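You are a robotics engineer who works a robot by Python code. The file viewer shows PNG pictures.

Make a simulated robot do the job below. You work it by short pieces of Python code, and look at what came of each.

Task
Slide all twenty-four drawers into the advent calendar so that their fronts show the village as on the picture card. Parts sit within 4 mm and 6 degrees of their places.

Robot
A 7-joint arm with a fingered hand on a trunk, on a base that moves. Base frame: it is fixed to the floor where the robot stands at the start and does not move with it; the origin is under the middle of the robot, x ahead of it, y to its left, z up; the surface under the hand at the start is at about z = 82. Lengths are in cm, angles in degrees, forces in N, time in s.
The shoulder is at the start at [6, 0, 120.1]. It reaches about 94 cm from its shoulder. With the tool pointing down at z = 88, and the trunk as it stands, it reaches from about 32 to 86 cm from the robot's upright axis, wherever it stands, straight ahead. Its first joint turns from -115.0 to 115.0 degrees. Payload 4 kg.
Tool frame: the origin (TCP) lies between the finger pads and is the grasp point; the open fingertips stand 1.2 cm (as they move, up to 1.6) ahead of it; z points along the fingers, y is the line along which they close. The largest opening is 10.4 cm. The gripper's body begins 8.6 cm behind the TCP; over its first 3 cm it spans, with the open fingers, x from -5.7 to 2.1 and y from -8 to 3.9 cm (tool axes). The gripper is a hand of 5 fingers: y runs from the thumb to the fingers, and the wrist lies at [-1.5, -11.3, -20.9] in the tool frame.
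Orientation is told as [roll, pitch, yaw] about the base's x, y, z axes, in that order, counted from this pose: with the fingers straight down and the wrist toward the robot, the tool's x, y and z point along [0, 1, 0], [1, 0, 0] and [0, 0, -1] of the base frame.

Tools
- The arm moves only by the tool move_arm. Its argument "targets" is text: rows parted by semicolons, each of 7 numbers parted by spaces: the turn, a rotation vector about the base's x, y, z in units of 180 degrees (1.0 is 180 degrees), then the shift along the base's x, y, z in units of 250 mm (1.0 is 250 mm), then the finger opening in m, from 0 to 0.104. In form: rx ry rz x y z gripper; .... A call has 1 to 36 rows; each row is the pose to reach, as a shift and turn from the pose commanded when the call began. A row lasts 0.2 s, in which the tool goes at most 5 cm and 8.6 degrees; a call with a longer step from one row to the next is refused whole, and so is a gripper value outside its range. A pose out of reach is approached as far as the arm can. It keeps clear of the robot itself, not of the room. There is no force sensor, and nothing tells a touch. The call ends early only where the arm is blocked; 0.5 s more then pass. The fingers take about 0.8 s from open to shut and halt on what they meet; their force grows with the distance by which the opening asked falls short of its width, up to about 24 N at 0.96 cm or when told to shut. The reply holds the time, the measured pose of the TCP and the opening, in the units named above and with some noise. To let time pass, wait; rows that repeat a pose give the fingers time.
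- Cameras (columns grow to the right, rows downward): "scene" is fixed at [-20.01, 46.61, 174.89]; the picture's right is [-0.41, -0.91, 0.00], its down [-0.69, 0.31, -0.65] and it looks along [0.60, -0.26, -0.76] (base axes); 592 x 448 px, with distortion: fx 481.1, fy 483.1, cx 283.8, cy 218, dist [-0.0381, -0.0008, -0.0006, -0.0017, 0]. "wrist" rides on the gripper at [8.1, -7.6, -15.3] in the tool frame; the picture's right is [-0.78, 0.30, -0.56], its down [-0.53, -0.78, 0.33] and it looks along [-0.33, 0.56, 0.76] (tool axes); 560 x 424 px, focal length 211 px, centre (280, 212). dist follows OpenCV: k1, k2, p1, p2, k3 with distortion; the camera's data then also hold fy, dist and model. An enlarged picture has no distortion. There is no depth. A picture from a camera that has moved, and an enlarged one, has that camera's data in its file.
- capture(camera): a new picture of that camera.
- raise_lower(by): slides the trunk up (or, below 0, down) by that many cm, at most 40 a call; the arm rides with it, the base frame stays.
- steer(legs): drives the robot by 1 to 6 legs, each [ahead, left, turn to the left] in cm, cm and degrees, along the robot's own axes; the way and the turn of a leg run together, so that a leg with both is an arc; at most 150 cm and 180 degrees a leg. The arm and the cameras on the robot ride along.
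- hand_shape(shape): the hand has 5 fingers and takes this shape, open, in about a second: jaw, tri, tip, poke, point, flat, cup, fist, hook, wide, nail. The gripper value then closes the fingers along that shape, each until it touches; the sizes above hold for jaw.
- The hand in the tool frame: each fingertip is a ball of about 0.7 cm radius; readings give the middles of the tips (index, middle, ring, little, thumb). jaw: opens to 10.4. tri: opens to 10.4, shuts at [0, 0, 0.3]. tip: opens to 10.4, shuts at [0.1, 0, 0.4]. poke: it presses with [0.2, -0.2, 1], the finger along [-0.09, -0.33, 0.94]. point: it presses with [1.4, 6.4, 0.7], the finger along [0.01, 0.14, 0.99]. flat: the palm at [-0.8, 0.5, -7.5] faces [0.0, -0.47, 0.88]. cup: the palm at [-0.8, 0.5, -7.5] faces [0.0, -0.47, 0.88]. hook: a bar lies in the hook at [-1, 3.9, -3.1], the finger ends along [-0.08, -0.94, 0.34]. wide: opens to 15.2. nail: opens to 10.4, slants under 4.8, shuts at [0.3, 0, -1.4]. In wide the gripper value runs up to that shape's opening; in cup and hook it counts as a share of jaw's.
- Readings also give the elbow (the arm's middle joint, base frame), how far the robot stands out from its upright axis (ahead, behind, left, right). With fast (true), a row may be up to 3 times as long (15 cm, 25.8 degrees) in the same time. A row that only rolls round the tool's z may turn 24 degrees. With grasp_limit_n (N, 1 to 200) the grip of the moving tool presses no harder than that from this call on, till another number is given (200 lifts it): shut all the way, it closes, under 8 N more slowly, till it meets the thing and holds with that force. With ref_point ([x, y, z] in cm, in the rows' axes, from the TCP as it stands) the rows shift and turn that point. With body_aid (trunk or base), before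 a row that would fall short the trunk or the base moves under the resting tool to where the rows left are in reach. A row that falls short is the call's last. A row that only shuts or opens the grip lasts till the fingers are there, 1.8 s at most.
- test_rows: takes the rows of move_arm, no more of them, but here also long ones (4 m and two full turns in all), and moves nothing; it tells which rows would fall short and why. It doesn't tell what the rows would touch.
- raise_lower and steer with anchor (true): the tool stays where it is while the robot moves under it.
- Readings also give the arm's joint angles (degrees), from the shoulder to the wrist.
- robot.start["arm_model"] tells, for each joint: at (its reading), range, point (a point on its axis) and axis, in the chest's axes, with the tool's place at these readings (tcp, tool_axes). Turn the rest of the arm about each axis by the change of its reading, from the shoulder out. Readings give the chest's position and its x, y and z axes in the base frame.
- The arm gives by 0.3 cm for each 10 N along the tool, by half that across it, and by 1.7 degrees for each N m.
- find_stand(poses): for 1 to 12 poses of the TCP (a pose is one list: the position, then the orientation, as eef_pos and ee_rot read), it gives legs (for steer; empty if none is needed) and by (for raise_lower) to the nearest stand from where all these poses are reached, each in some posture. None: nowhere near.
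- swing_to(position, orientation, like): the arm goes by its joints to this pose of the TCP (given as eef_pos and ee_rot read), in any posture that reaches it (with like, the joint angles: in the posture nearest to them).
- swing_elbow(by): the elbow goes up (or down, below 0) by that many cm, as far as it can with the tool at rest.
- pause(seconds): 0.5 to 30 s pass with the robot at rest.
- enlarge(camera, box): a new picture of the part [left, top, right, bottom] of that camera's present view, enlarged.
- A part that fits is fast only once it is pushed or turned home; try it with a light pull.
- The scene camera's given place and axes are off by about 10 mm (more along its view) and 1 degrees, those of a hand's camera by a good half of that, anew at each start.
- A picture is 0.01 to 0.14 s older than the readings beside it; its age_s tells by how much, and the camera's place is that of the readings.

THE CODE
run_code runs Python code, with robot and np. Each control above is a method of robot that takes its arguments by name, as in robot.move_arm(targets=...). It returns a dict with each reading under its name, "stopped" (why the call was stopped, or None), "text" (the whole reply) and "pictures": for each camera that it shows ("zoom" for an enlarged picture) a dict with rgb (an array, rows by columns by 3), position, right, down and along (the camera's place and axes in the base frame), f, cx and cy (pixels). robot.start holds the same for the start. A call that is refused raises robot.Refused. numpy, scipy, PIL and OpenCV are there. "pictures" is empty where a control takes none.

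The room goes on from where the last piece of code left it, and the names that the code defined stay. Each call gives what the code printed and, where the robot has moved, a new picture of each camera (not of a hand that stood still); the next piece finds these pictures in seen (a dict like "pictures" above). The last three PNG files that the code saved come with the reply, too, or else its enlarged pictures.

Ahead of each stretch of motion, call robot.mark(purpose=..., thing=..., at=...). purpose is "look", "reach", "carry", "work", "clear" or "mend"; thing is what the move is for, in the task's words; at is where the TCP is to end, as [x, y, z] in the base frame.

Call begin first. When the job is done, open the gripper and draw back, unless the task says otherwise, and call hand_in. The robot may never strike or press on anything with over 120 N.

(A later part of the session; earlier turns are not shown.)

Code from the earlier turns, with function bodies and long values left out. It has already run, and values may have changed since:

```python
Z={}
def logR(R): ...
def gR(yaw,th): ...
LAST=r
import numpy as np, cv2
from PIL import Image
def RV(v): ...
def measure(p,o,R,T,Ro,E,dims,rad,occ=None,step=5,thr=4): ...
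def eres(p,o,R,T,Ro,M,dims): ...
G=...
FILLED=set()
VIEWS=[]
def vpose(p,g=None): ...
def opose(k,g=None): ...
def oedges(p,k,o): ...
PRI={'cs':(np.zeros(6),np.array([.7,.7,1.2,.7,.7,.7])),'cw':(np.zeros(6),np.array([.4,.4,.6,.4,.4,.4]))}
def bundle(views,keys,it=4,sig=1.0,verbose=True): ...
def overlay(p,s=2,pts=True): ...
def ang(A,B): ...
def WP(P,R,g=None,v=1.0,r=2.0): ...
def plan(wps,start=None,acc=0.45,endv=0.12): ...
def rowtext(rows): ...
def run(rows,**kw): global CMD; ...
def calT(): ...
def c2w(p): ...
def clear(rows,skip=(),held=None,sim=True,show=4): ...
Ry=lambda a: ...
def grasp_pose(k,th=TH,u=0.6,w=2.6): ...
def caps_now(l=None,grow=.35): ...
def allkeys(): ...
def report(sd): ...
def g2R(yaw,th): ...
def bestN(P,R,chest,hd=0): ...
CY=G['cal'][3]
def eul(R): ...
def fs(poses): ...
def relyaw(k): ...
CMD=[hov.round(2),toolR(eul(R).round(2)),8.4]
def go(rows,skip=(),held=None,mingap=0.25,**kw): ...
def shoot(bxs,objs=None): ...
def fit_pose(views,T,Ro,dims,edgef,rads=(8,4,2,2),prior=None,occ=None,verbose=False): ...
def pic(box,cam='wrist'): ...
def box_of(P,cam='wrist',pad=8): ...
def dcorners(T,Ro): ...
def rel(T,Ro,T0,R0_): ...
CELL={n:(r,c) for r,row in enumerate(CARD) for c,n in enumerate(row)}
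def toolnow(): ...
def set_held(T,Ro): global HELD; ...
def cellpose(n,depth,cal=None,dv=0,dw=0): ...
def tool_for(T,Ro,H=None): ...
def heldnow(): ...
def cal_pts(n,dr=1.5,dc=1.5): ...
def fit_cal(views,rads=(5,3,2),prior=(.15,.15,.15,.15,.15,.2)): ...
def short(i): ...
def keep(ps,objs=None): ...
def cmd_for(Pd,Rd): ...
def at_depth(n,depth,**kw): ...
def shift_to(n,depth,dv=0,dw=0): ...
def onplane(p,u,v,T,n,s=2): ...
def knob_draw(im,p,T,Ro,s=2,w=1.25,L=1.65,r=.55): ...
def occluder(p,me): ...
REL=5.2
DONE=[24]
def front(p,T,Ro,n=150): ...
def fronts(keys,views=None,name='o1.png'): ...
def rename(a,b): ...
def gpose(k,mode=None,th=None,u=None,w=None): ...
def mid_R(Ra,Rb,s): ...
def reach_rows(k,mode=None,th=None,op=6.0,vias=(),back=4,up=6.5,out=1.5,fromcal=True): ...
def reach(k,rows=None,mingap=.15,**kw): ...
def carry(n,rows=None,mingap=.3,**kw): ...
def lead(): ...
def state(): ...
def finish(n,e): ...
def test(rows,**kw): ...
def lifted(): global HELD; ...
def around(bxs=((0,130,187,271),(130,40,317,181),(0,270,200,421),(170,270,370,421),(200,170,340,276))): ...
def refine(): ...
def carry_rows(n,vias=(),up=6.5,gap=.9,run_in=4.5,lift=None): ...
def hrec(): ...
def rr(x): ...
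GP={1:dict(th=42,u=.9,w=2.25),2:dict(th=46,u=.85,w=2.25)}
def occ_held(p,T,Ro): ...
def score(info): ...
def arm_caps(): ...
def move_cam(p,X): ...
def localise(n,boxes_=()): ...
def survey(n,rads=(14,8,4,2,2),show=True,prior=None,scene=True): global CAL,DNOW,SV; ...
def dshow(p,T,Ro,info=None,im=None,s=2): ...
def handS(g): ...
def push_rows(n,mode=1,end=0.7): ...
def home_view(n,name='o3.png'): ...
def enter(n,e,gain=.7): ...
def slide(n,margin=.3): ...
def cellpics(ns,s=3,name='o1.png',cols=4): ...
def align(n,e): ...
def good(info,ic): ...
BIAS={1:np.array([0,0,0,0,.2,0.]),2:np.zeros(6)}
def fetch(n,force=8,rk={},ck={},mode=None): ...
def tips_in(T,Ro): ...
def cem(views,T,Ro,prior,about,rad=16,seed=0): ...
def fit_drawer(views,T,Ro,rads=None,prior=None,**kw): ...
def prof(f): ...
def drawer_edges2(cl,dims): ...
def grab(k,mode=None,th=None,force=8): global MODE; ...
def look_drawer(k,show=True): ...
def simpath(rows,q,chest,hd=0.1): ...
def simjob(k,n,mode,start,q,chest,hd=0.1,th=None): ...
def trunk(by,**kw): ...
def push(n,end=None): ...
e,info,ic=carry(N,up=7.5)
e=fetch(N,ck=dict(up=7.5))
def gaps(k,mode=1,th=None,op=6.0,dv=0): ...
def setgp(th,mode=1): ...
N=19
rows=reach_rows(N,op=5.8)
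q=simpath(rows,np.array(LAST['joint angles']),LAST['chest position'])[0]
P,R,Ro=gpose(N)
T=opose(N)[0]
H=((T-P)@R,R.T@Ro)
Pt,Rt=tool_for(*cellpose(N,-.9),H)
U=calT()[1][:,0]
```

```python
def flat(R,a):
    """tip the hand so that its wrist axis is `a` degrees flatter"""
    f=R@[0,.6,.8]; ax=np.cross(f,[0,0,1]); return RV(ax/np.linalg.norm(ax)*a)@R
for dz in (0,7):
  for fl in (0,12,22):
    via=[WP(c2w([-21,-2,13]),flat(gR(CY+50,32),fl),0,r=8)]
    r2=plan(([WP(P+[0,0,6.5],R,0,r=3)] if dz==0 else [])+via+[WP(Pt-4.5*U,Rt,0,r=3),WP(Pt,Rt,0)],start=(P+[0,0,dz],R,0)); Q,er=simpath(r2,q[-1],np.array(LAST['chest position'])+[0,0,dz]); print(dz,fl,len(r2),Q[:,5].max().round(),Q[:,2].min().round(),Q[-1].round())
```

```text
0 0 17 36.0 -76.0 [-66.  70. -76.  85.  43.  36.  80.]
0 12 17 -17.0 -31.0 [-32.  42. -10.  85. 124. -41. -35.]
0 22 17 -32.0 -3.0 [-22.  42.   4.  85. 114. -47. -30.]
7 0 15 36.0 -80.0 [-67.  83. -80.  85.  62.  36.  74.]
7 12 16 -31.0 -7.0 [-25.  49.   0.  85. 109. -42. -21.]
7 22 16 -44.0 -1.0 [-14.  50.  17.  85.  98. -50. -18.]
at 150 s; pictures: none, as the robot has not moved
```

```python
def push(n,end=None):
    th=GP[MODE]['th']; rows=push_rows(n,MODE,end or (.58 if MODE==2 else .68 if th>40 else .55)); robot.mark(purpose='work',thing='drawer %s'%n,at=rows[-1][0].round(1).tolist()); go(rows,mingap=-.35)
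    home_view(n); FILLED.add(CELL[n]); DONE.append(n); state()
e=fetch(N,rk=dict(op=5.8),ck=dict(vias=[WP(c2w([-21,-2,14]),flat(gR(CY+50,32),20),0,r=8)]))
```

```text
18 rows; gaps [(19, 0.7, 16, [0, -4, 0]), (9, 0.7, 17, [-1, 5, -3]), ('table', 0.7, 17, [-1, 4, 0]), ('knob30', 0.9, 0, [-1, 3, 0])] margin 41 err 0.0 [1, 54, -2, 110, -82, -45, 68]
t 153.7 err [-0.12  0.11  0.09] [0.1  0.02 0.1 ] g 5.72 q [2, 54, -1, 110, -84, -44, 69]
drawer 19 against model [-0.01 -0.01 -0.02 -0.29  0.1  -0.15] 185 0.81
grasp offset [ 0.01  0.07 -0.08]
closed 4.03 [-0.01 -0.    0.06  0.04  0.32 -0.21] 173 0.82 tips [[1.94, -2.72, 2.38], [0.53, -2.75, 1.54], [1.2, 2.75, 2.13]]
18 rows; gaps [('cal', 0.9, 17, [4, 2, 1]), ('gable2', 0.9, 17, [4, 2, 1]), ('gable', 0.9, 17, [4, 0, 1]), ('table', 1.6, 0, [2, -2, 4])] margin 19 err 0.0 [-23, 41, 3, 86, 114, -45, -29]
cell [-1.12 -0.05  0.07  0.51 -0.03  0.4 ] | slip [-0.01  0.01  0.08  0.64  0.01  0.11] n [166] 0.84 | cal [-0.09  0.03  0.16] 0.08 0.84
t 159.7 err [-0.11 -0.14  0.13] [-0.22  0.14  0.2 ] g 3.97 q [-28, 40, -4, 88, 118, -41, -30]
at 160 s; pictures: scene, wrist, o2.png, o1.png
```

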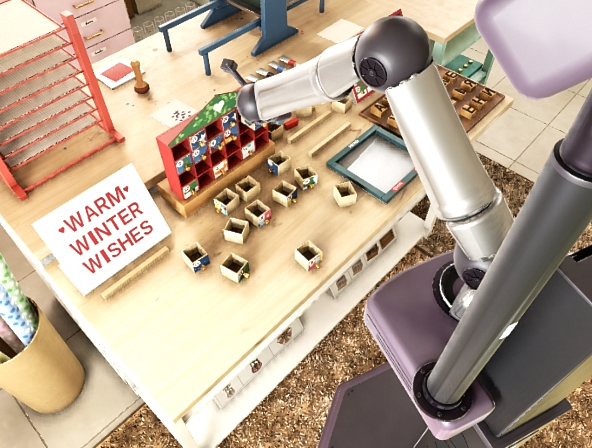

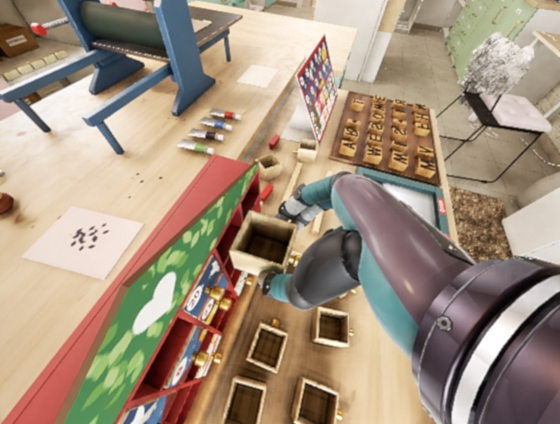

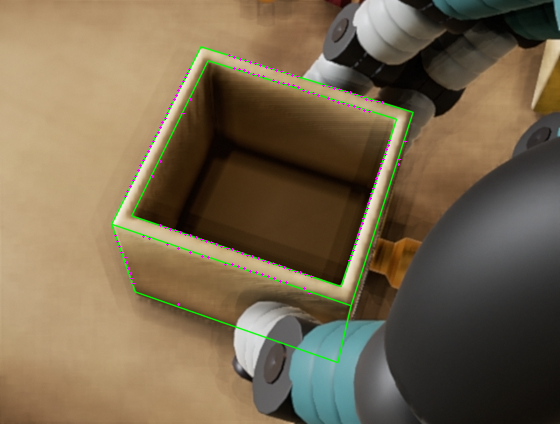

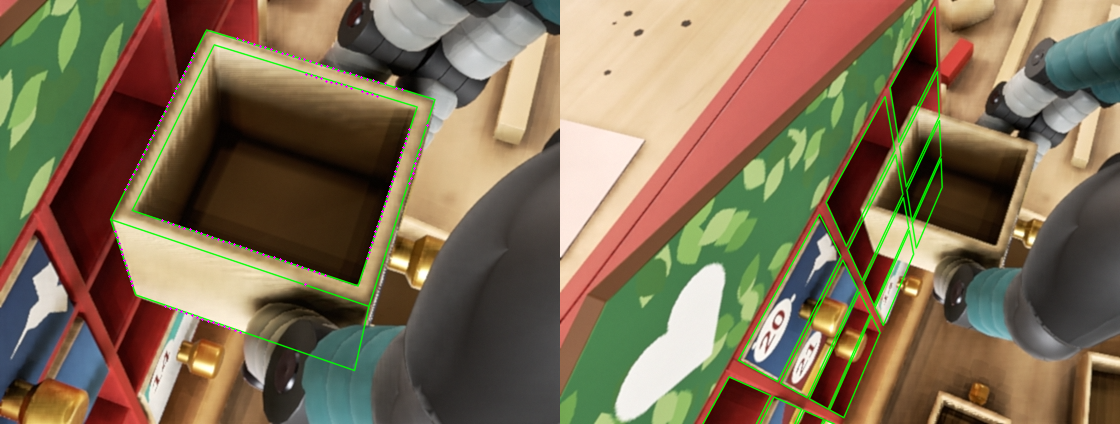

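```python
print(ic['sd'],ic['n'],info['sd']); finish(N,e)
```

```text
[0.03 0.01 0.01 0.07 0.14 0.14] 506 [0.01 0.01 0.01 0.21 0.19 0.23]
cell [ 0.5   0.06  0.1   0.5  -0.51  0.94] | slip [ 0.01  0.02  0.03  0.04 -0.38  0.54] n [124] 0.83 | cal [0.07 0.05 0.  ] 0.12 0.82
cell [ 1.85  0.06  0.07  0.42 -0.26  0.65] | slip [-0.01 -0.    0.01 -0.1   0.22 -0.21] n [82] 0.87 | cal [-0.08  0.09 -0.  ] 0.1 0.82
9 rows; gaps [('cal', -0.4, 8, [1, 3, 0]), ('gable', 0.2, 8, [1, 4, -1]), ('gable2', 0.2, 8, [1, 4, -1]), ('knob03', 0.4, 0, [0, -3, 0])] margin 46 err 0.0 [-20, 47, 14, 77, 110, -53, -30]
Traceback (most recent call last):
  File "code72", line 2, in <module>
    print(ic['sd'],ic['n'],info['sd']); finish(N,e)
                                        ~~~~~~^^^^^
  File "code71", line 3, in push
    th=GP[MODE]['th']; rows=push_rows(n,MODE,end or (.58 if MODE==2 else .68 if th>40 else .55)); robot.mark(purpose='work',thing='drawer %s'%n,at=rows[-1][0].round(1).tolist()); go(rows,mingap=-.35)
                                                                                                                                                                                   ~~^^^^^^^^^^^^^^^^^^
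  File "code21", line 4, in go
    assert o[0][1][0]>mingap,'gap too small'
           ^^^^^^^^^^^^^^^^^
AssertionError: gap too small
at 162 s; pictures: scene, wrist, o1.png
```

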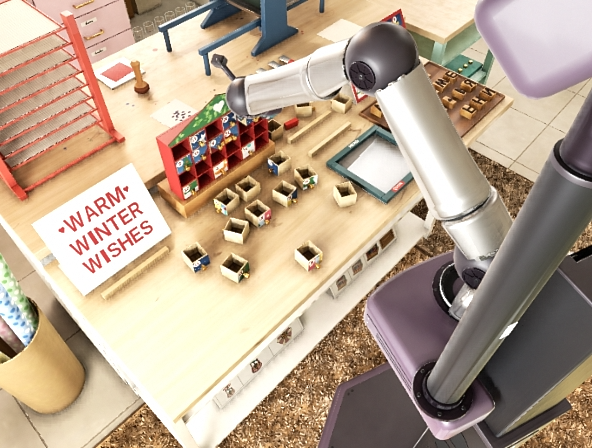

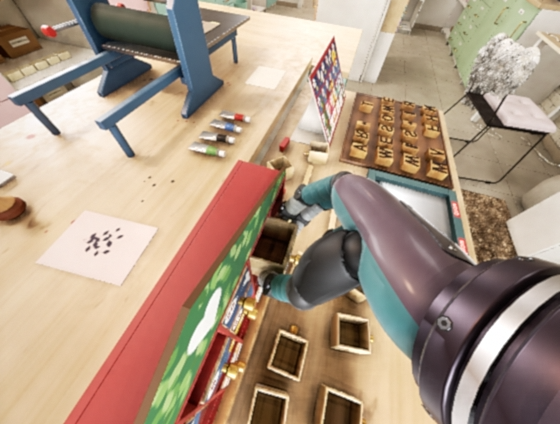

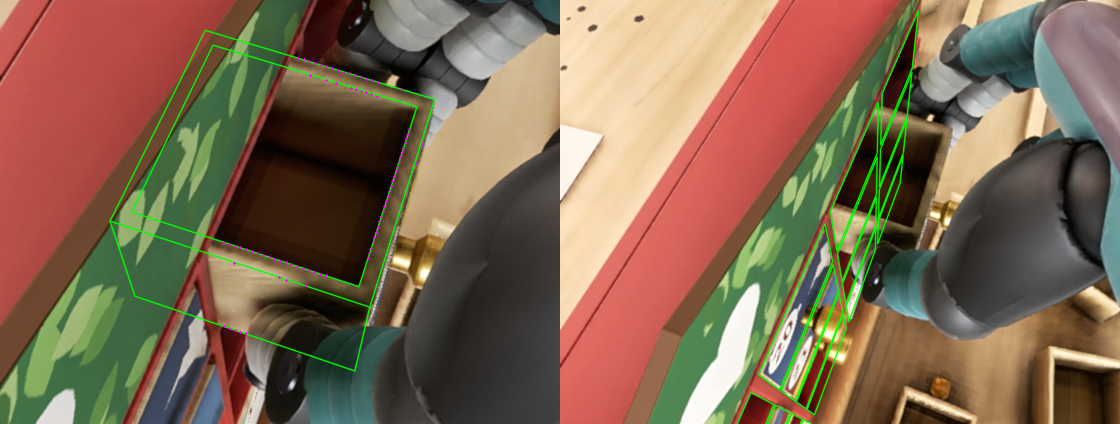

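```python
def push_rows(n,mode=1,end=0.7):
    Tc,Rc=CAL; Pt,Rt=toolnow(); T,Ro=DNOW; d=G['dd']
    tip=np.array([.9,REL/2+.62,.4]) if mode==1 else np.array([-.9,REL/2+.62,.4])
    home,_=cellpose(n,d[1],CAL); cur=(Pt+Rt@tip-home)@Rc; f=((T-home)@Rc)[0]
    dR=RV(Rc[:,1]*-((42 if mode==1 else 46)-GP[mode]['th'])); R=dR@CMD[1]
    def at(u,v,w,s=1):
        Rs=RV(np.degrees(logR(dR))*s); return CMD[0]+Rc@(np.array([u,v,w])-cur)+Rt@tip-Rs@Rt@tip,Rs@CMD[1]
    v0=-.1*np.sign(cur[1])
    return [(CMD[0],CMD[1],REL)]+plan([WP(*at(f-1.6,cur[1],min(cur[2],2.5),.3),REL,v=.45,r=1.0),WP(*at(f-1.6,v0,2.2),REL,v=.45,r=.9),WP(*at(f+.3,v0,2.25),REL,v=.22,r=.5),WP(*at(-end,v0,2.35),REL,v=.16)],start=(CMD[0],CMD[1],REL),endv=.05)
def push(n,end=None):
    rows=push_rows(n,MODE,end or (.58 if MODE==2 else .68)); robot.mark(purpose='work',thing='drawer %s'%n,at=rows[-1][0].round(1).tolist()); go(rows,mingap=-.4)
    home_view(n); FILLED.add(CELL[n]); DONE.append(n); state()
rows=push_rows(N,1,.68); print(ang(rows[-1][1],gR(CY,42)),ang(CMD[1],gR(CY,42))); assert ang(rows[-1][1],gR(CY,42))<3
push(N)
```

```text
1.0179202339360116 9.178091430801627
9 rows; gaps [('cal', -0.2, 8, [1, 3, 0]), ('knob03', 0.4, 0, [0, -3, 0]), ('gable2', 0.5, 0, [1, 4, -1]), ('gable', 0.5, 8, [1, 4, -1])] margin 46 err 0.0 [-27, 45, 3, 84, 102, -44, -11]
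home: cal [-0.17 -0.01  0.05] 0.81 tips [[-0.88, -0.14, 2.37], [-2.28, -0.01, 1.27], [-1.71, 6.63, 1.88]]
t 164.4 err [-0.44 -0.02  0.08] [-0.12  0.44 -0.35] g 5.28 q [-35, 44, -9, 86, 109, -39, -12]
at 164 s; pictures: scene, wrist, o3.png
```

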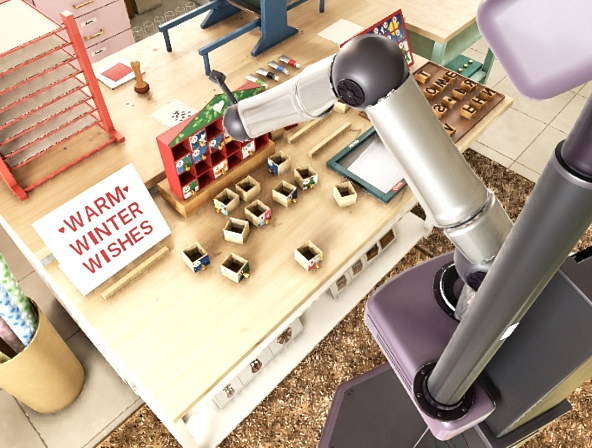

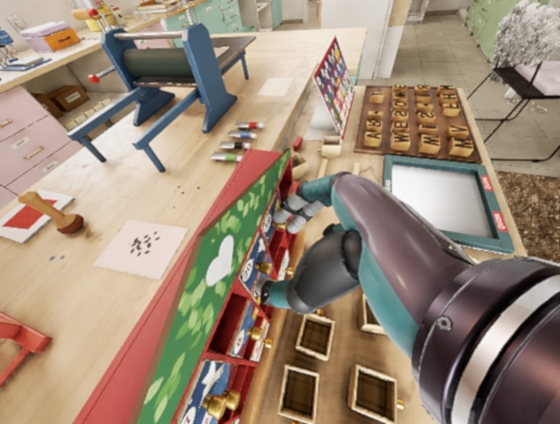

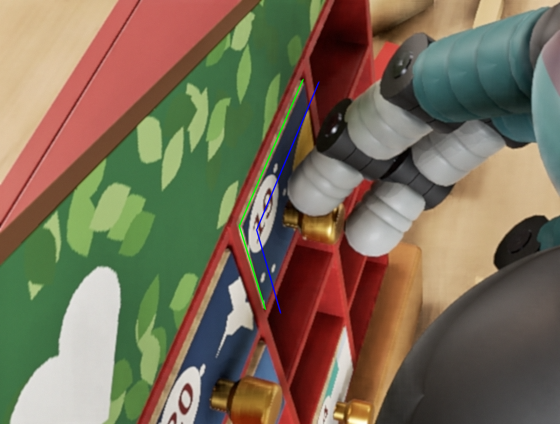

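```python
setgp(42); N=13; e=fetch(N); finish(N,e)
```

```text
12 rows; gaps [('knob04', 0.4, 0, [1, 3, 0]), ('table', 0.6, 11, [-1, 4, 0]), (13, 0.8, 11, [0, -4, 0]), ('knob03', 1.2, 0, [0, -3, 0])] margin 37 err 0.0 [-60, 58, 4, 109, 87, -56, 39]
t 167.3 err [-0.08  0.11  0.13] [-0.29 -0.06  0.02] g 5.84 q [-68, 57, -3, 111, 90, -50, 41]
drawer 13 against model [-0.07  0.06 -0.01  0.06  0.45 -0.33] 200 0.88
grasp offset [ 0.13 -0.05 -0.02]
closed 3.91 [-0.01  0.06  0.01 -0.6  -0.04 -1.81] 192 0.86 tips [[1.87, -2.79, 2.56], [0.53, -2.74, 1.37], [0.93, 2.67, 2.09]]
9 rows; gaps [('cal', 0.9, 8, [1, 2, 4]), ('knob10', 1.1, 8, [4, 0, 2]), ('table', 1.5, 0, [1, -2, 4]), ('knob11', 2.5, 8, [4, 2, 2])] margin 40 err 0.0 [-44, 56, 4, 81, 103, -54, 2]
cell [-1.14  0.1   0.05 -0.44 -0.97  0.66] | slip [ 0.02 -0.02 -0.03 -0.34 -0.87  0.72] n [158] 0.98 | cal [0.   0.   0.04] 0.13 0.88
t 171.9 err [-0.16  0.1   0.02] [-0.07  0.01  0.09] g 3.87 q [-49, 54, -3, 84, 107, -50, 3]
cell [-0.09 -0.02  0.09  0.1  -1.1  -0.03] | slip [ 0.04  0.03  0.01  0.56 -0.11 -0.76] n [151] 0.89 | cal [ 0.05 -0.12  0.04] 0.15 0.86
cell [-0.29 -0.02  0.03  0.26 -1.04 -0.05] | slip [-0.01  0.01  0.02  0.11  0.09 -0.  ] n [149] 0.97 | cal [0.13 0.16 0.  ] 0.1 0.86
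cell [ 0.19  0.05 -0.63 -0.64  9.02  0.99] | slip [-0.45 -0.04  0.22 -0.85  9.89  1.05] n [116] 0.85 | cal [0.2  0.07 0.01] 0.09 0.72
Traceback (most recent call last):
  File "code74", line 2, in <module>
    setgp(42); N=13; e=fetch(N); finish(N,e)
                                 ~~~~~~^^^^^
  File "code51", line 8, in enter
    assert e[0]>.27 and np.abs(e[3:]).max()<3 and np.abs(e[1:3]).max()<.2,'did not enter'
           ^^^^^^^^^^^^^^^^^^^^^^^^^^^^^^^^^^^^^^^^^^^^^^^^^^^^^^^^^^^^^^
AssertionError: did not enter
at 175 s; pictures: scene, wrist, o2.png, o1.png
```

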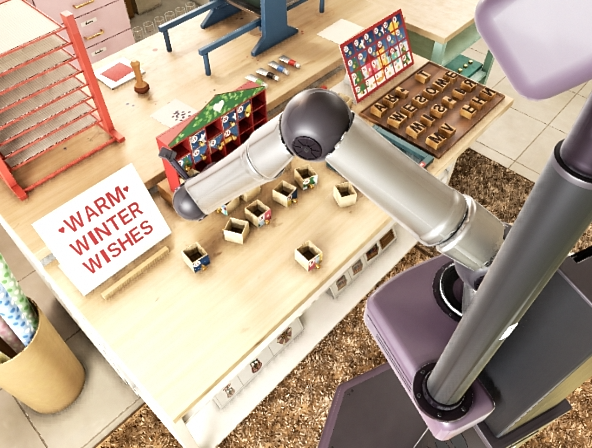

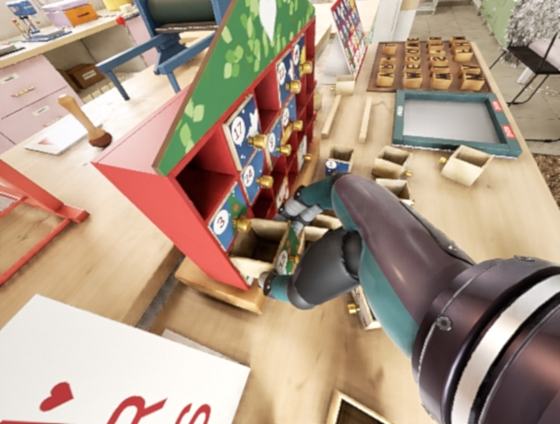

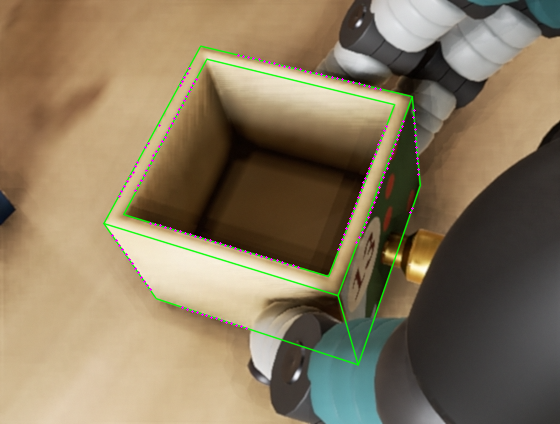

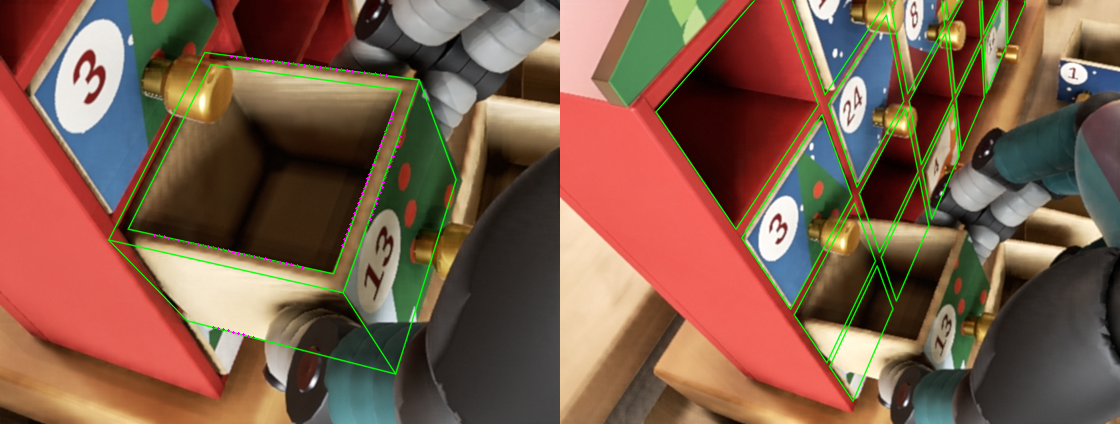

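```python
print(tips_in(*DNOW))
Rc=calT()[1]; P=CMD[0]+Rc@[-1.3,0,.15]
robot.mark(purpose='mend',thing='drawer 13',at=P.round(1).tolist())
run([((P+CMD[0])/2,CMD[1],0),(P,CMD[1],0)]); e,info,ic=survey(N,prior=(.3,.2,.3,1.5,4,2.5)); state(); print(tips_in(*DNOW),ic['sd'])
```

```text
[[ 1.7  -2.78  2.56]
 [ 0.69 -2.75  1.26]
 [ 0.94  2.61  1.9 ]]
cell [-0.97  0.14 -0.62 -0.13 11.58  0.17] | slip [-0.15  0.1   0.08  0.53  2.76 -0.79] n [185] 0.85 | cal [-0.09 -0.05 -0.04] 0.11 0.88
t 175.5 err [0.04 0.18 0.02] [ 0.04 -0.08  0.19] g 3.66 q [-49, 55, -4, 83, 107, -50, 3]
[[ 1.77 -2.83  2.59]
 [ 0.75 -2.73  1.2 ]
 [ 1.03  2.34  1.97]] [0.01 0.02 0.02 0.06 0.07 0.05]
at 176 s; pictures: scene, wrist, o1.png
```

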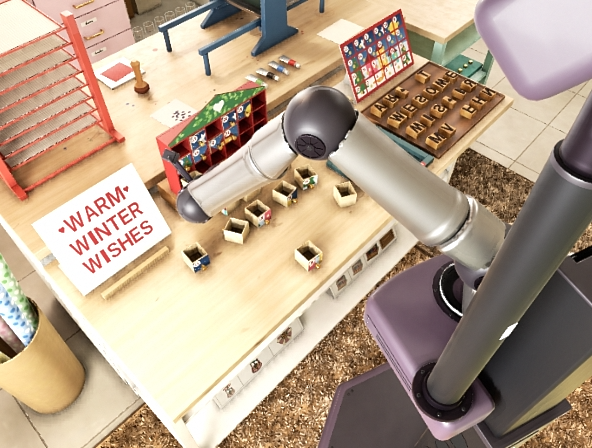

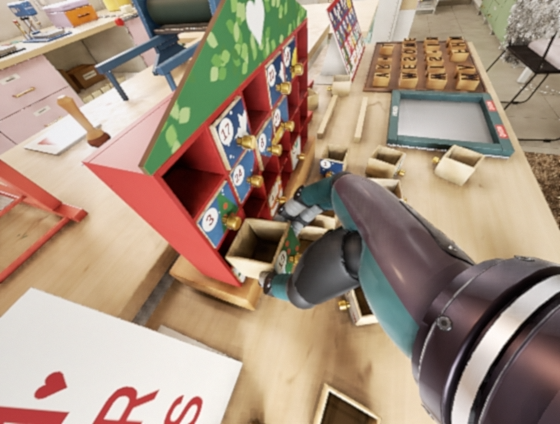

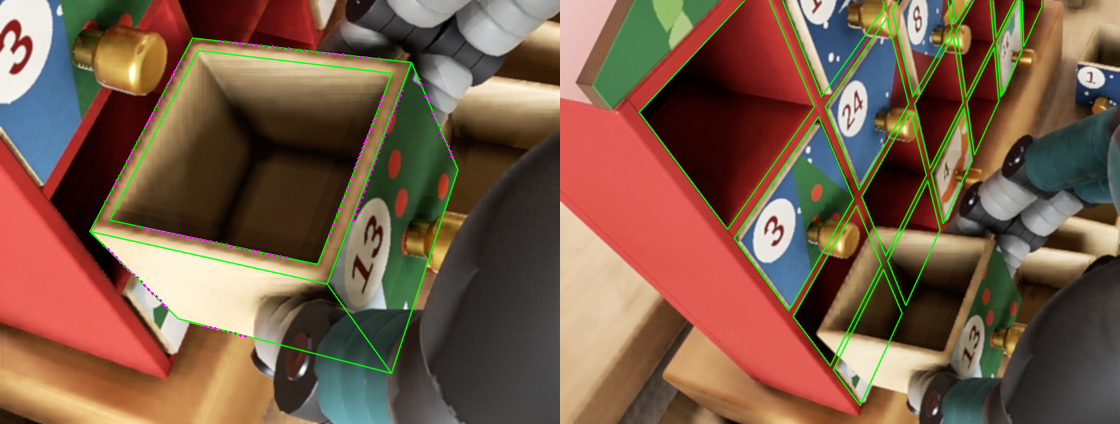

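```python
_cp=cellpose
def cellpose(n,depth,cal=None,dv=0,dw=0): return _cp(n,depth,cal,dv,dw+(.08 if MODE==1 and depth<4 else 0))
def carry_rows(n,vias=(),up=6.5,gap=.9,run_in=4.5,lift=None):
    Pt,Rt=tool_for(*cellpose(n,-gap)); U=calT()[1][:,0]; pre=Pt-run_in*U
    return plan([WP(CMD[0]+([0,0,up] if lift is None else lift),CMD[1],0,v=.7,r=3)]+list(vias)+[WP(pre,Rt,0,r=3.5),WP(Pt,Rt,0,v=.4)],endv=.06)
Pa,Ra=at_depth(N,-1.2); Pb,Rb=at_depth(N,-.55)
go(plan([WP(Pa,Ra,0,v=.5,r=.2),WP(Pb,Rb,0,v=.15)],endv=.06),held=HELD,mingap=.1); e,info,ic=survey(N); state()
robot.mark(purpose='carry',thing='drawer 13',at=tool_for(*cellpose(N,1.8))[0].round(1).tolist())
e=align(N,e); e=enter(N,e)
```

```text
5 rows; gaps [('cal', 0.5, 4, [4, 2, 2]), ('knob10', 1.1, 4, [4, 0, 2]), ('knob30', 2.2, 0, [1, 0, 4]), ('knob11', 2.4, 4, [4, 2, 2])] margin 59 err 0.0 [-50, 58, -5, 84, 94, -51, 22]
cell [-0.68 -0.   -0.   -0.01  0.2   0.12] | slip [-0.01  0.01  0.01  0.06  0.05  0.02] n [190, 56] 0.8 | cal [ 0.04  0.07 -0.  ] 0.12 0.89
t 177.0 err [-0.04 -0.06  0.06] [-0.18  0.08  0.14] g 3.66 q [-55, 57, -11, 87, 97, -48, 24]
cell [ 0.48  0.04  0.    0.41 -0.07  0.24] | slip [-0.01  0.06  0.07  0.45 -0.34  0.15] n [140, 61] 0.72 | cal [ 0.1  -0.02 -0.02] 0.05 0.88
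at 178 s; pictures: scene, wrist, o1.png
```

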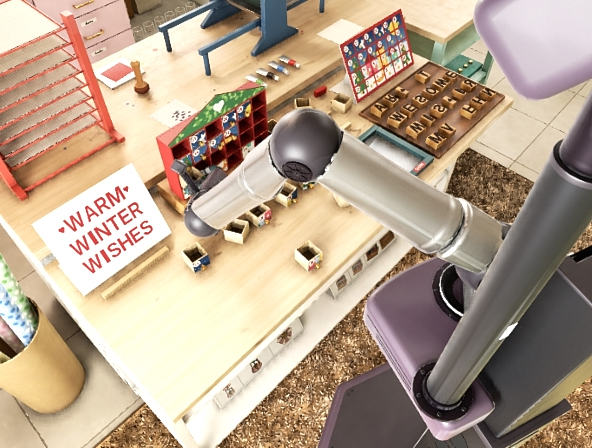

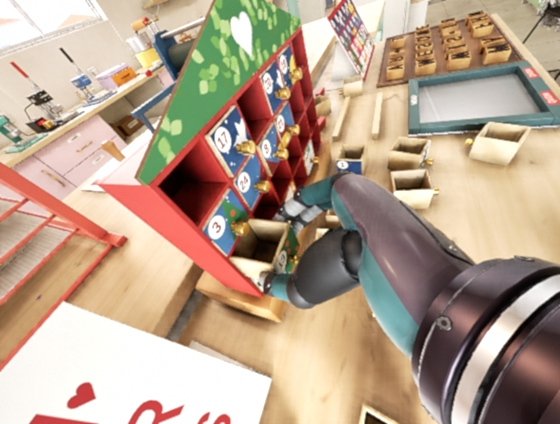

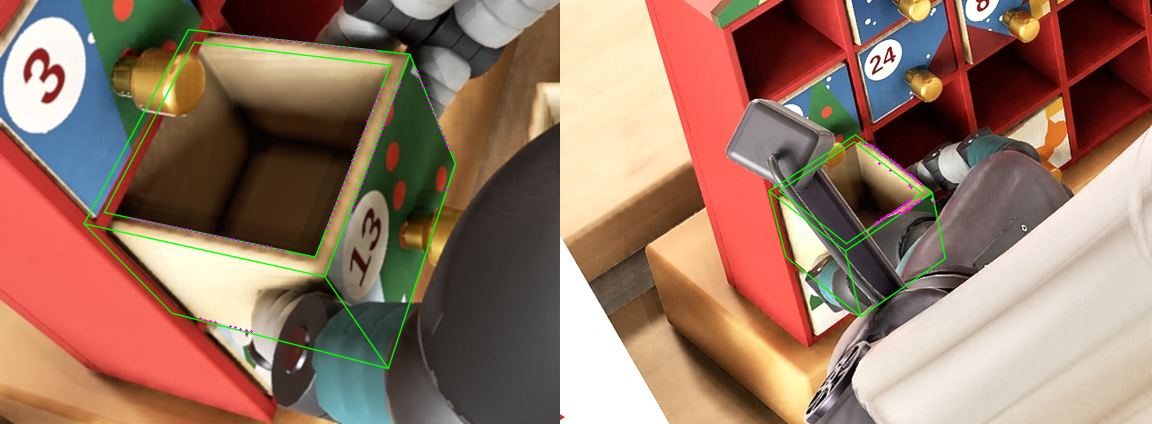

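```python
_pr=push_rows
def push_rows(n,mode=1,end=0.7):
    z=toolnow()[1][:,2]@calT()[1]; th=np.degrees(np.arctan2(z[0],-z[2])); old=GP[mode]['th']; nom=42 if mode==1 else 46
    GP[mode]['th']=th if abs(th-nom)>2.5 else nom
    try: return _pr(n,mode,end)
    finally: GP[mode]['th']=old
e=slide(N); push(N)
```

```text
cell [1.95 0.04 0.01 0.65 0.33 0.28] | slip [-0.03  0.04  0.01  0.28  0.39 -0.04] n [108, 46] 0.82 | cal [ 0.05 -0.06  0.04] 0.13 0.87
10 rows; gaps [('cal', -0.2, 9, [1, 3, 0]), ('knob10', 0.1, 9, [1, 4, -2]), ('knob11', 0.3, 0, [1, 4, -2]), ('knob30', 3.1, 9, [-1, 3, 0])] margin 55 err 0.0 [-43, 61, 9, 69, 104, -60, -4]
home: cal [0.09 0.06 0.07] 0.85 tips [[-0.96, -0.17, 2.49], [-2.38, -0.08, 1.32], [-1.86, 6.46, 1.93]]
t 183.0 err [-0.19 -0.01  0.06] [-0.21  0.37 -0.12] g 5.2 q [-48, 60, 0, 71, 112, -55, -5]
at 183 s; pictures: scene, wrist, o1.png, o3.png
```

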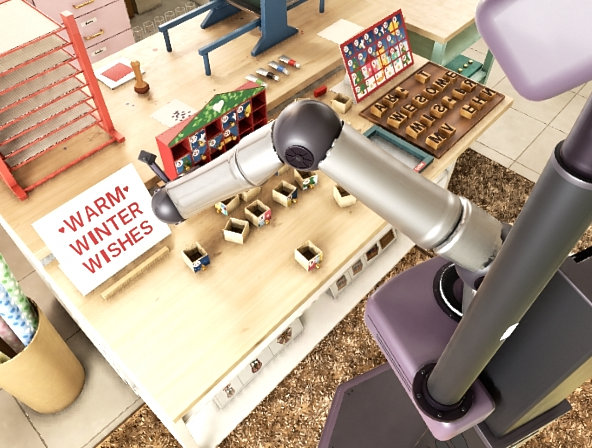

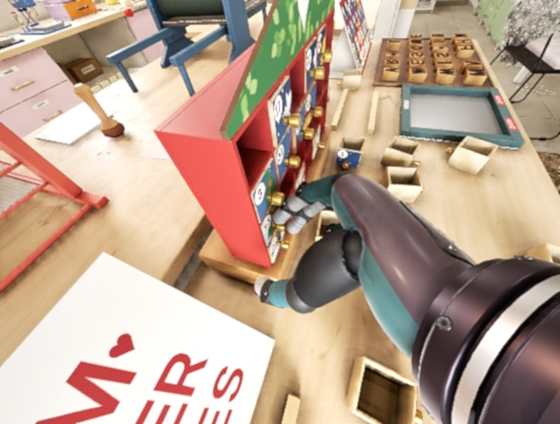

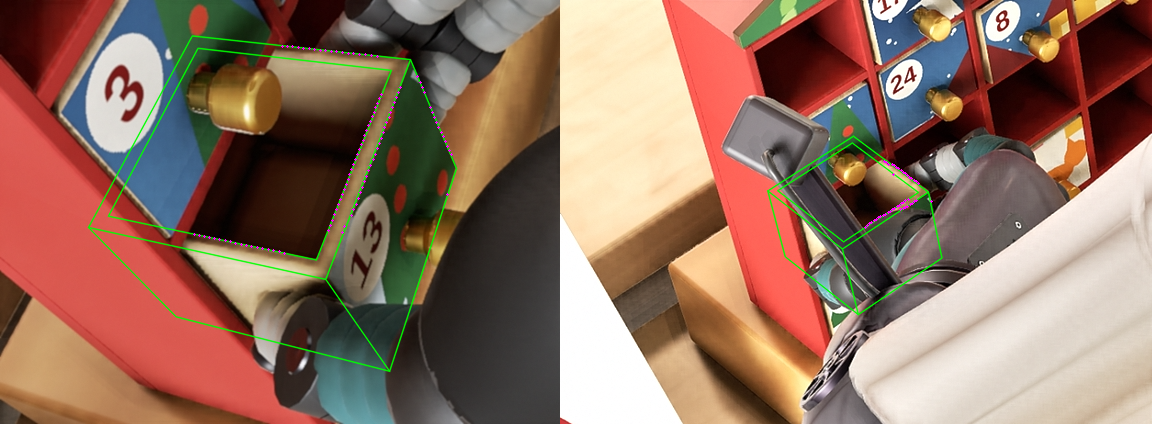

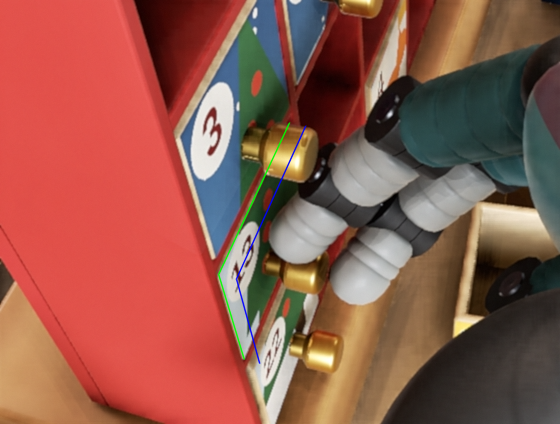

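```python
N=11; e=fetch(N); finish(N,e)
```

```text
8 rows; gaps [('knob20', 0.5, 0, [1, 3, 0]), ('table', 0.6, 7, [-1, 4, 0]), (11, 0.8, 7, [0, -4, 0]), ('knob10', 1.2, 0, [1, 4, -1])] margin 45 err 0.0 [-56, 69, 11, 77, 107, -70, 19]
t 185.6 err [ 0.11 -0.11  0.03] [ 0.03  0.3  -0.14] g 5.88 q [-63, 67, 0, 78, 117, -64, 17]
drawer 11 against model [-0.08  0.06  0.02 -0.12  0.3  -0.83] 186 0.89
grasp offset [ 0.06  0.14 -0.02]
closed 4.04 [ 0.03  0.02  0.01  0.33 -0.7   0.83] 179 0.87 tips [[1.67, -2.74, 2.51], [0.5, -2.72, 1.48], [0.95, 2.68, 2.02]]
9 rows; gaps [('cal', 0.9, 8, [1, 2, 4]), ('gable2', 0.9, 8, [4, -2, 2]), ('table', 1.6, 0, [-2, 2, 1]), ('knob01', 2.3, 8, [1, 2, 4])] margin 47 err 0.0 [-40, 48, 11, 79, 107, -63, -8]
cell [-1.08  0.04  0.15  0.14 -0.   -0.16] | slip [-0.    0.03  0.04  0.12 -0.17 -0.06] n [176] 0.9 | cal [-0.06  0.14  0.1 ] 0.06 0.85
t 189.8 err [0.02 0.06 0.24] [ 0.04  0.08 -0.15] g 4.04 q [-48, 46, -1, 81, 115, -58, -10]
cell [-0.3   0.13 -0.01  0.12 -0.27 -0.14] | slip [-0.    0.    0.    0.02  0.01  0.04] n [170] 0.95 | cal [ 0.22 -0.03  0.12] 0.06 0.79
cell [-0.06 -0.21 -0.05  0.26 -0.12 -0.14] | slip [-0.01  0.03  0.03  0.17  0.03 -0.02] n [125] 0.95 | cal [0.18 0.1  0.08] 0.08 0.81
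cell [-0.28  0.01 -0.05  0.14 -0.12 -0.13] | slip [ 0.   -0.02 -0.03 -0.16  0.02  0.01] n [170] 0.95 | cal [-0.06  0.04  0.12] 0.08 0.85
cell [ 0.53 -0.05 -0.15  0.31  0.72 -0.45] | slip [-0.07  0.04  0.03  0.07  0.8  -0.34] n [127] 0.93 | cal [0.07 0.12 0.13] 0.09 0.83
cell [ 1.95  0.22  0.06  0.4   1.44 -0.25] | slip [-0.06  0.01  0.01  0.03  0.84  0.17] n [99] 0.81 | cal [0.25 0.07 0.03] 0.06 0.83
9 rows; gaps [('cal', -0.2, 8, [1, 3, 0]), ('gable2', 0.5, 8, [1, 4, -1]), ('knob01', 0.6, 0, [-1, 4, 0]), ('gable', 0.7, 0, [1, 4, 0])] margin 48 err 0.0 [-41, 54, 13, 67, 108, -67, -13]
home: cal [-0.02  0.02  0.1 ] 0.84 tips [[-0.89, -0.31, 2.25], [-2.3, -0.18, 1.08], [-1.77, 6.51, 1.62]]
t 197.5 err [-0.18 -0.06  0.12] [ 0.04  0.08 -0.55] g 5.19 q [-48, 52, 1, 69, 117, -62, -14]
at 197 s; pictures: scene, wrist, o2.png, o1.png, o3.png
```

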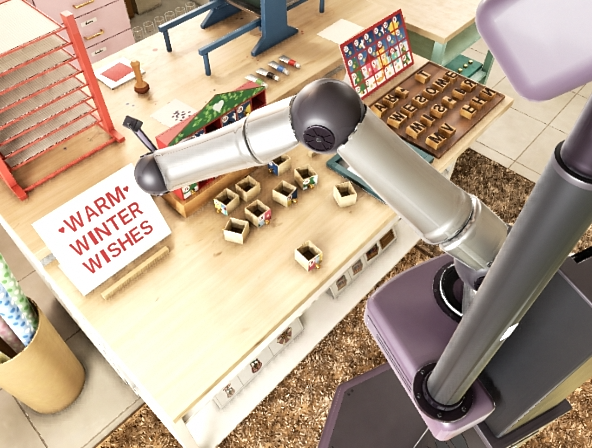

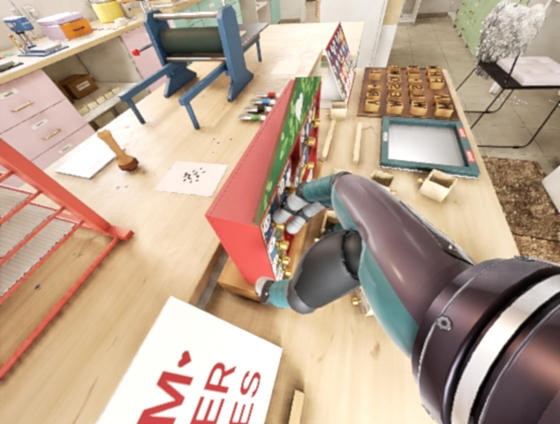

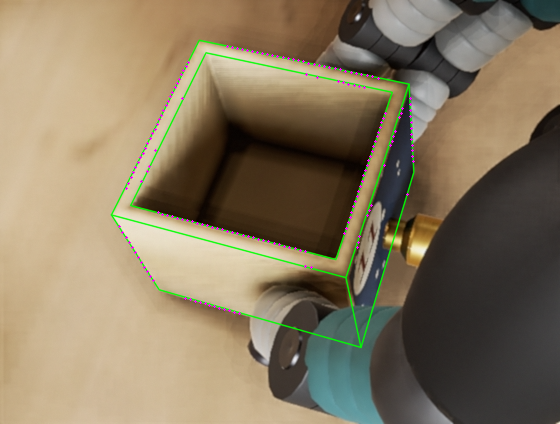

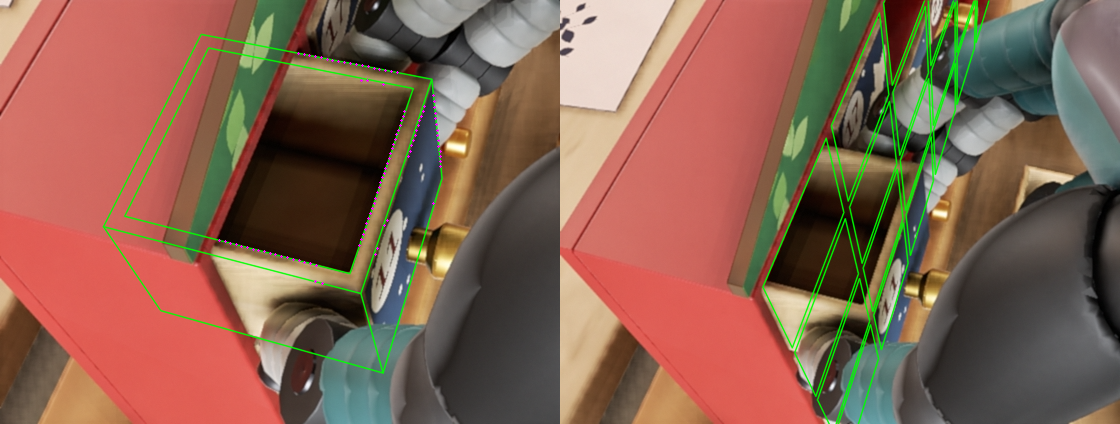

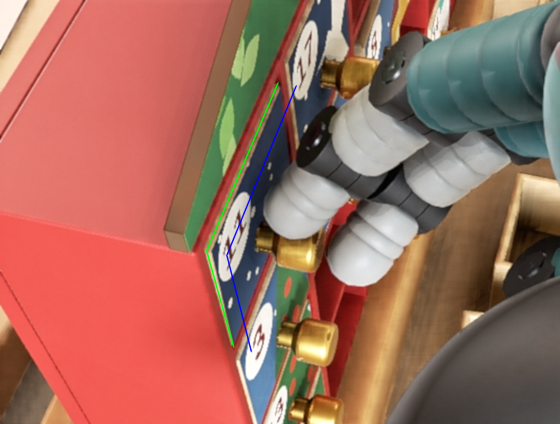

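```python
p=VIEWS[9]; Tc,Rc=calT()
for uv in [(235,217),(228,194),(214,188)]: print((onplane(p,*uv,Tc+Rc@[0,14.97,0],Rc[:,1])-Tc)@Rc)
p=dict(Z['calR'],cam='scene'); print([(onplane(p,*uv,Tc,Rc[:,0])-Tc)@Rc for uv in [(349,130),(767,58),(769,76)]])
G['cd']=np.r_[G['cd'][:4],14.97,17.46,5.25,0.0,0.3,14.97,18.2,23.4]
def cA(a,b,sv,sw):
    A=np.zeros((3,12)); A[1,0]=3-a; A[2,1]=b; A[1,2]=sv/2; A[2,3]=sw/2; return A
def eA(u=None,v=None,w=None,sv=1):
    A=np.zeros((3,12))
    if u is not None: A[0,u]=1
    if v is not None: A[1,v]=sv
    if w is not None: A[2,w]=1
    return A
def cal_edges(cl,dims,filled=()):
    E=[]
    for a in range(6):
        for b in range(4):
            v=(2.5-a)*dims[0]; w=(b+.5)*dims[1]; fl=(3-b,a) in filled; graze=-cl[0]/np.linalg.norm(cl-[0,v,w])
            if graze<.07: continue
            LB,LT,RB,RT=cA(a,b,-1,1),cA(a,b+1,-1,-1),cA(a+1,b,1,1),cA(a+1,b+1,1,-1)
            for A,B,n,occ in [(LB,LT,(0,1,0),cl[1]>v+dims[0]/2),(RB,RT,(0,-1,0),cl[1]<v-dims[0]/2),(LT,RT,(0,0,1),cl[2]>w+dims[1]/2),(LB,RB,(0,0,-1),cl[2]<w-dims[1]/2)]:
                if fl and not occ: continue
                E.append((A,B,np.array(n,float),'fill' if fl else 'occ' if occ else 'crease'))
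    def seg(A,B,k=4):
        for i in range(k): E.append((A+(B-A)*i/k,A+(B-A)*(i+1)/k,None,'any'))
    for s in (1,-1):
        seg(eA(7,9,5,s),eA(7,None,5)); seg(eA(7,9,10,s),eA(7,None,11))
        if cl[2]>dims[5]+2:
            seg(eA(8,9,10,s),eA(8,None,11))
            if s*cl[1]>12 or cl[2]>30: seg(eA(8,4,5,s)*.7+eA(6,4,5,s)*.3,eA(6,4,5,s),2); seg(eA(6,4,5,s),eA(6,4,5,s*.55),2)
        if s*cl[1]>dims[4]+1: seg(eA(6,4,5,s),eA(6,4,None,s))
    return E
_occ=occluder
def occluder(p,me):
    f=_occ(p,me)
    if me!='cal': return f
    T,Ro,d=opose('cal')
    def g(o,P):
        h=f(o,P); ol=(o-T)@Ro; L=(P-T)@Ro; X=ol+(L-ol)*((.15-ol[0])/np.where(np.abs(L[:,0]-ol[0])<1e-6,1e-6,L[:,0]-ol[0]))[:,None]
        return h|((L[:,0]>1)&(np.abs(X[:,1])<15.2)&(X[:,2]>0)&(X[:,2]<.3+d[11]-(d[11]-d[10])*np.abs(X[:,1])/15))
    return g
for x0,y0 in [(150,120),(195,80)]:
    q=pic([x0,y0,x0+99,y0+75],'scene'); q['caps']=arm_caps(); q['objs']=['cal']; q['mx']=14
for rad in (7,4,2):
    for p in VIEWS:
        if 'cal' in p['objs']:
            o,R=vpose(p); M=measure(p,o,R,*calT(),oedges(p,'cal',o),G['cd'],rad,occluder(p,'cal')); p['M'].pop('cal',None)
            if M is not None: p['M']['cal']=M
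    old=G['cd'][:4].copy(); PRI['cd']=(G['cd'].copy(),np.r_[[.002]*4,[.5]*8]); sd=bundle([p for p in VIEWS if 'cal' in p['M']],['cd'],it=3); print(G['cd'].round(3).tolist())
p=[v for v in VIEWS if v['stop']==6][0]; p['objs']=['cal']; Image.fromarray(overlay(p)).save('o1.png')
```

```text
[-0.12 14.97 17.57]
[-0.09 14.97 18.12]
[ 0.38 14.97 17.97]
[array([-0.  ,  0.11, 23.56]), array([  0.  , -14.87,  18.06]), array([ -0.  , -14.9 ,  17.42])]
n 14442 med 0.315 in1 0.79
[4.919, 4.315, 0.43, 0.382, 14.949, 17.482, 5.338, 0.039, 0.421, 14.981, 18.091, 23.466]
n 14584 med 0.287 in1 0.87
[4.919, 4.315, 0.43, 0.382, 14.946, 17.48, 5.342, 0.042, 0.429, 14.977, 18.081, 23.464]
n 15311 med 0.282 in1 0.9
[4.919, 4.315, 0.43, 0.382, 14.945, 17.48, 5.342, 0.043, 0.43, 14.976, 18.08, 23.464]
at 197 s; pictures: o1.png
```

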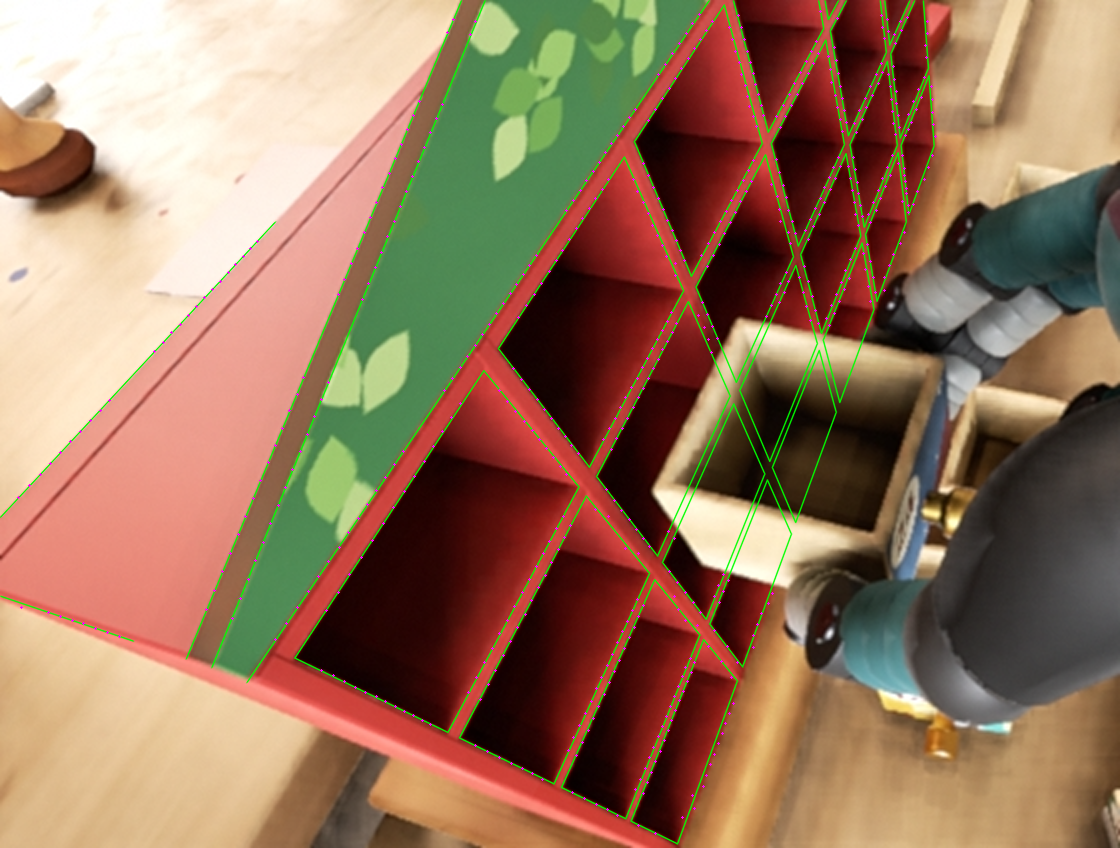

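```python
def cem_g(views,T,Ro,d,edgef,occf,prior,c,rad=12,seed=0):
    Js=[];Fs=[]; rg=np.random.default_rng(seed)
    def pose(x): R1=Ro@RV(x[3:]); return T+Ro@(c+x[:3])-R1@c,R1
    for p in views:
        o,R=vpose(p); M=measure(p,o,R,T,Ro,edgef(p,(o-T)@Ro),d,rad,occf(p),raw=True)
        if M is None: continue
        Js.append(np.array([eres(p,o,R,*pose(np.eye(6)[j]*1e-3),M,d)/1e-3 for j in range(6)]).T); g=np.maximum(M['G'],0); s=M['s']
        pk=np.zeros_like(g); pk[:,1:-1]=np.where((g[:,1:-1]>=g[:,:-2])&(g[:,1:-1]>g[:,2:]),np.log1p(g[:,1:-1]/4),0); Fs.append(pk)
    J=np.concatenate(Js); PK=np.concatenate(Fs)
    if len(J)>700: k=rg.permutation(len(J))[:700]; J,PK=J[k],PK[k]
    idx=np.arange(len(J))[None]
    def smooth(sg):
        F=np.zeros_like(PK); k=int(3*sg/.5)
        for j in range(-k,k+1): F=np.maximum(F,np.roll(PK,j,1)*np.exp(-.5*(j*.5/sg)**2))
        return F
    def sc(X,F): return F[idx,np.clip(np.rint((X@J.T-s[0])/.5).astype(int),0,len(s)-1)].sum(1)-4*((X/prior)**2).sum(1)
    X=rg.normal(size=(4000,6))*prior; Hs=np.linalg.cholesky(np.linalg.inv(J.T@J/len(J)+np.diag(1/prior**2)))
    for sg,keepn,px in [(2,200,.8),(1.4,100,.5),(1,50,.3),(.8,20,.15)]:
        v=sc(X,smooth(sg)); E=X[np.argsort(-v)[:keepn]]; X=np.r_[E,E[rg.integers(0,keepn,2500)]+rg.normal(size=(2500,6))@Hs.T*px*rg.uniform(.3,1.5,(2500,1))]
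    return pose(X[sc(X,smooth(.8)).argmax()])
def fit_cal(views):
    T,R=calT(); ef=lambda p,cl:cal_edges(cl,G['cd'],p['filled']); c=(vpose(views[0])[0]-T)@R
    T1,R1=cem_g(views,T,R,G['cd'],ef,lambda p:occluder(p,'cal'),np.array([.12,.12,.12,.12,.12,.12]),c)
    return fit_pose(views,T1,R1,G['cd'],ef,rads=(2,1.5),prior=(.12,.12,.12,.1,.1,.1),occ=lambda p,T,Ro:occluder(p,'cal'),about=(T,R))
def localise(n,boxes_=()):
    T,R=calT(); allp=np.array([T+R@[u,v,w] for v in (-15,-7,0,7,15) for u,w in ((0,0),(0,9),(5,17.5),(0,20))])
    qs=[pic(box_of(cal_pts(n,1.5,1.5),pad=2)),pic(box_of(allp,pad=2))]
    for q in qs: q['boxes']=list(boxes_); q['objs']=['cal']; q['mx']=18
    Tc,Rc,ic=fit_cal(qs); Rx=R@Rc.T; X=(T-Rx@Tc,Rx); c=cellpose(n,4.77)[0]; shift=np.r_[(c-(Rx@c+X[0]))@R,np.degrees(logR(R.T@Rc))]
    for q in qs: move_cam(q,X)
    return qs,X,ic,shift
qs,X,ic,sh=localise(11); print(sh,short(ic)); rg=np.random.default_rng(3); c=cellpose(11,4.77)[0]
for k in range(5):
    q2=[dict(q) for q in qs]; dx=rg.normal(size=3)*.1
    for q in q2: move_cam(q,(dx,np.eye(3)))
    Tc,Rc,i=fit_cal(q2); print(((Rc@calT()[1].T@(c-calT()[0])+Tc-dx-c)@calT()[1]).round(3),i['inl'],i['n'])
qs[1]['M']={'cal':ic['Ms'][1][3]}; Image.fromarray(overlay(qs[1])).save('o1.png')
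```

```text
[ 0.03 -0.01  0.05  0.04  0.11 -0.07] n 621 inl 0.97 med 0.33 sd [0.02, 0.02, 0.02, 0.07, 0.05, 0.04]
[-0.01  0.01  0.01] 0.97 635
[-0.  0.  0.] 0.96 618
[-0.  0.  0.] 0.96 607
[-0.01  0.01  0.01] 0.96 619
[-0.01  0.01  0.01] 0.97 614
at 197 s; pictures: o1.png
```

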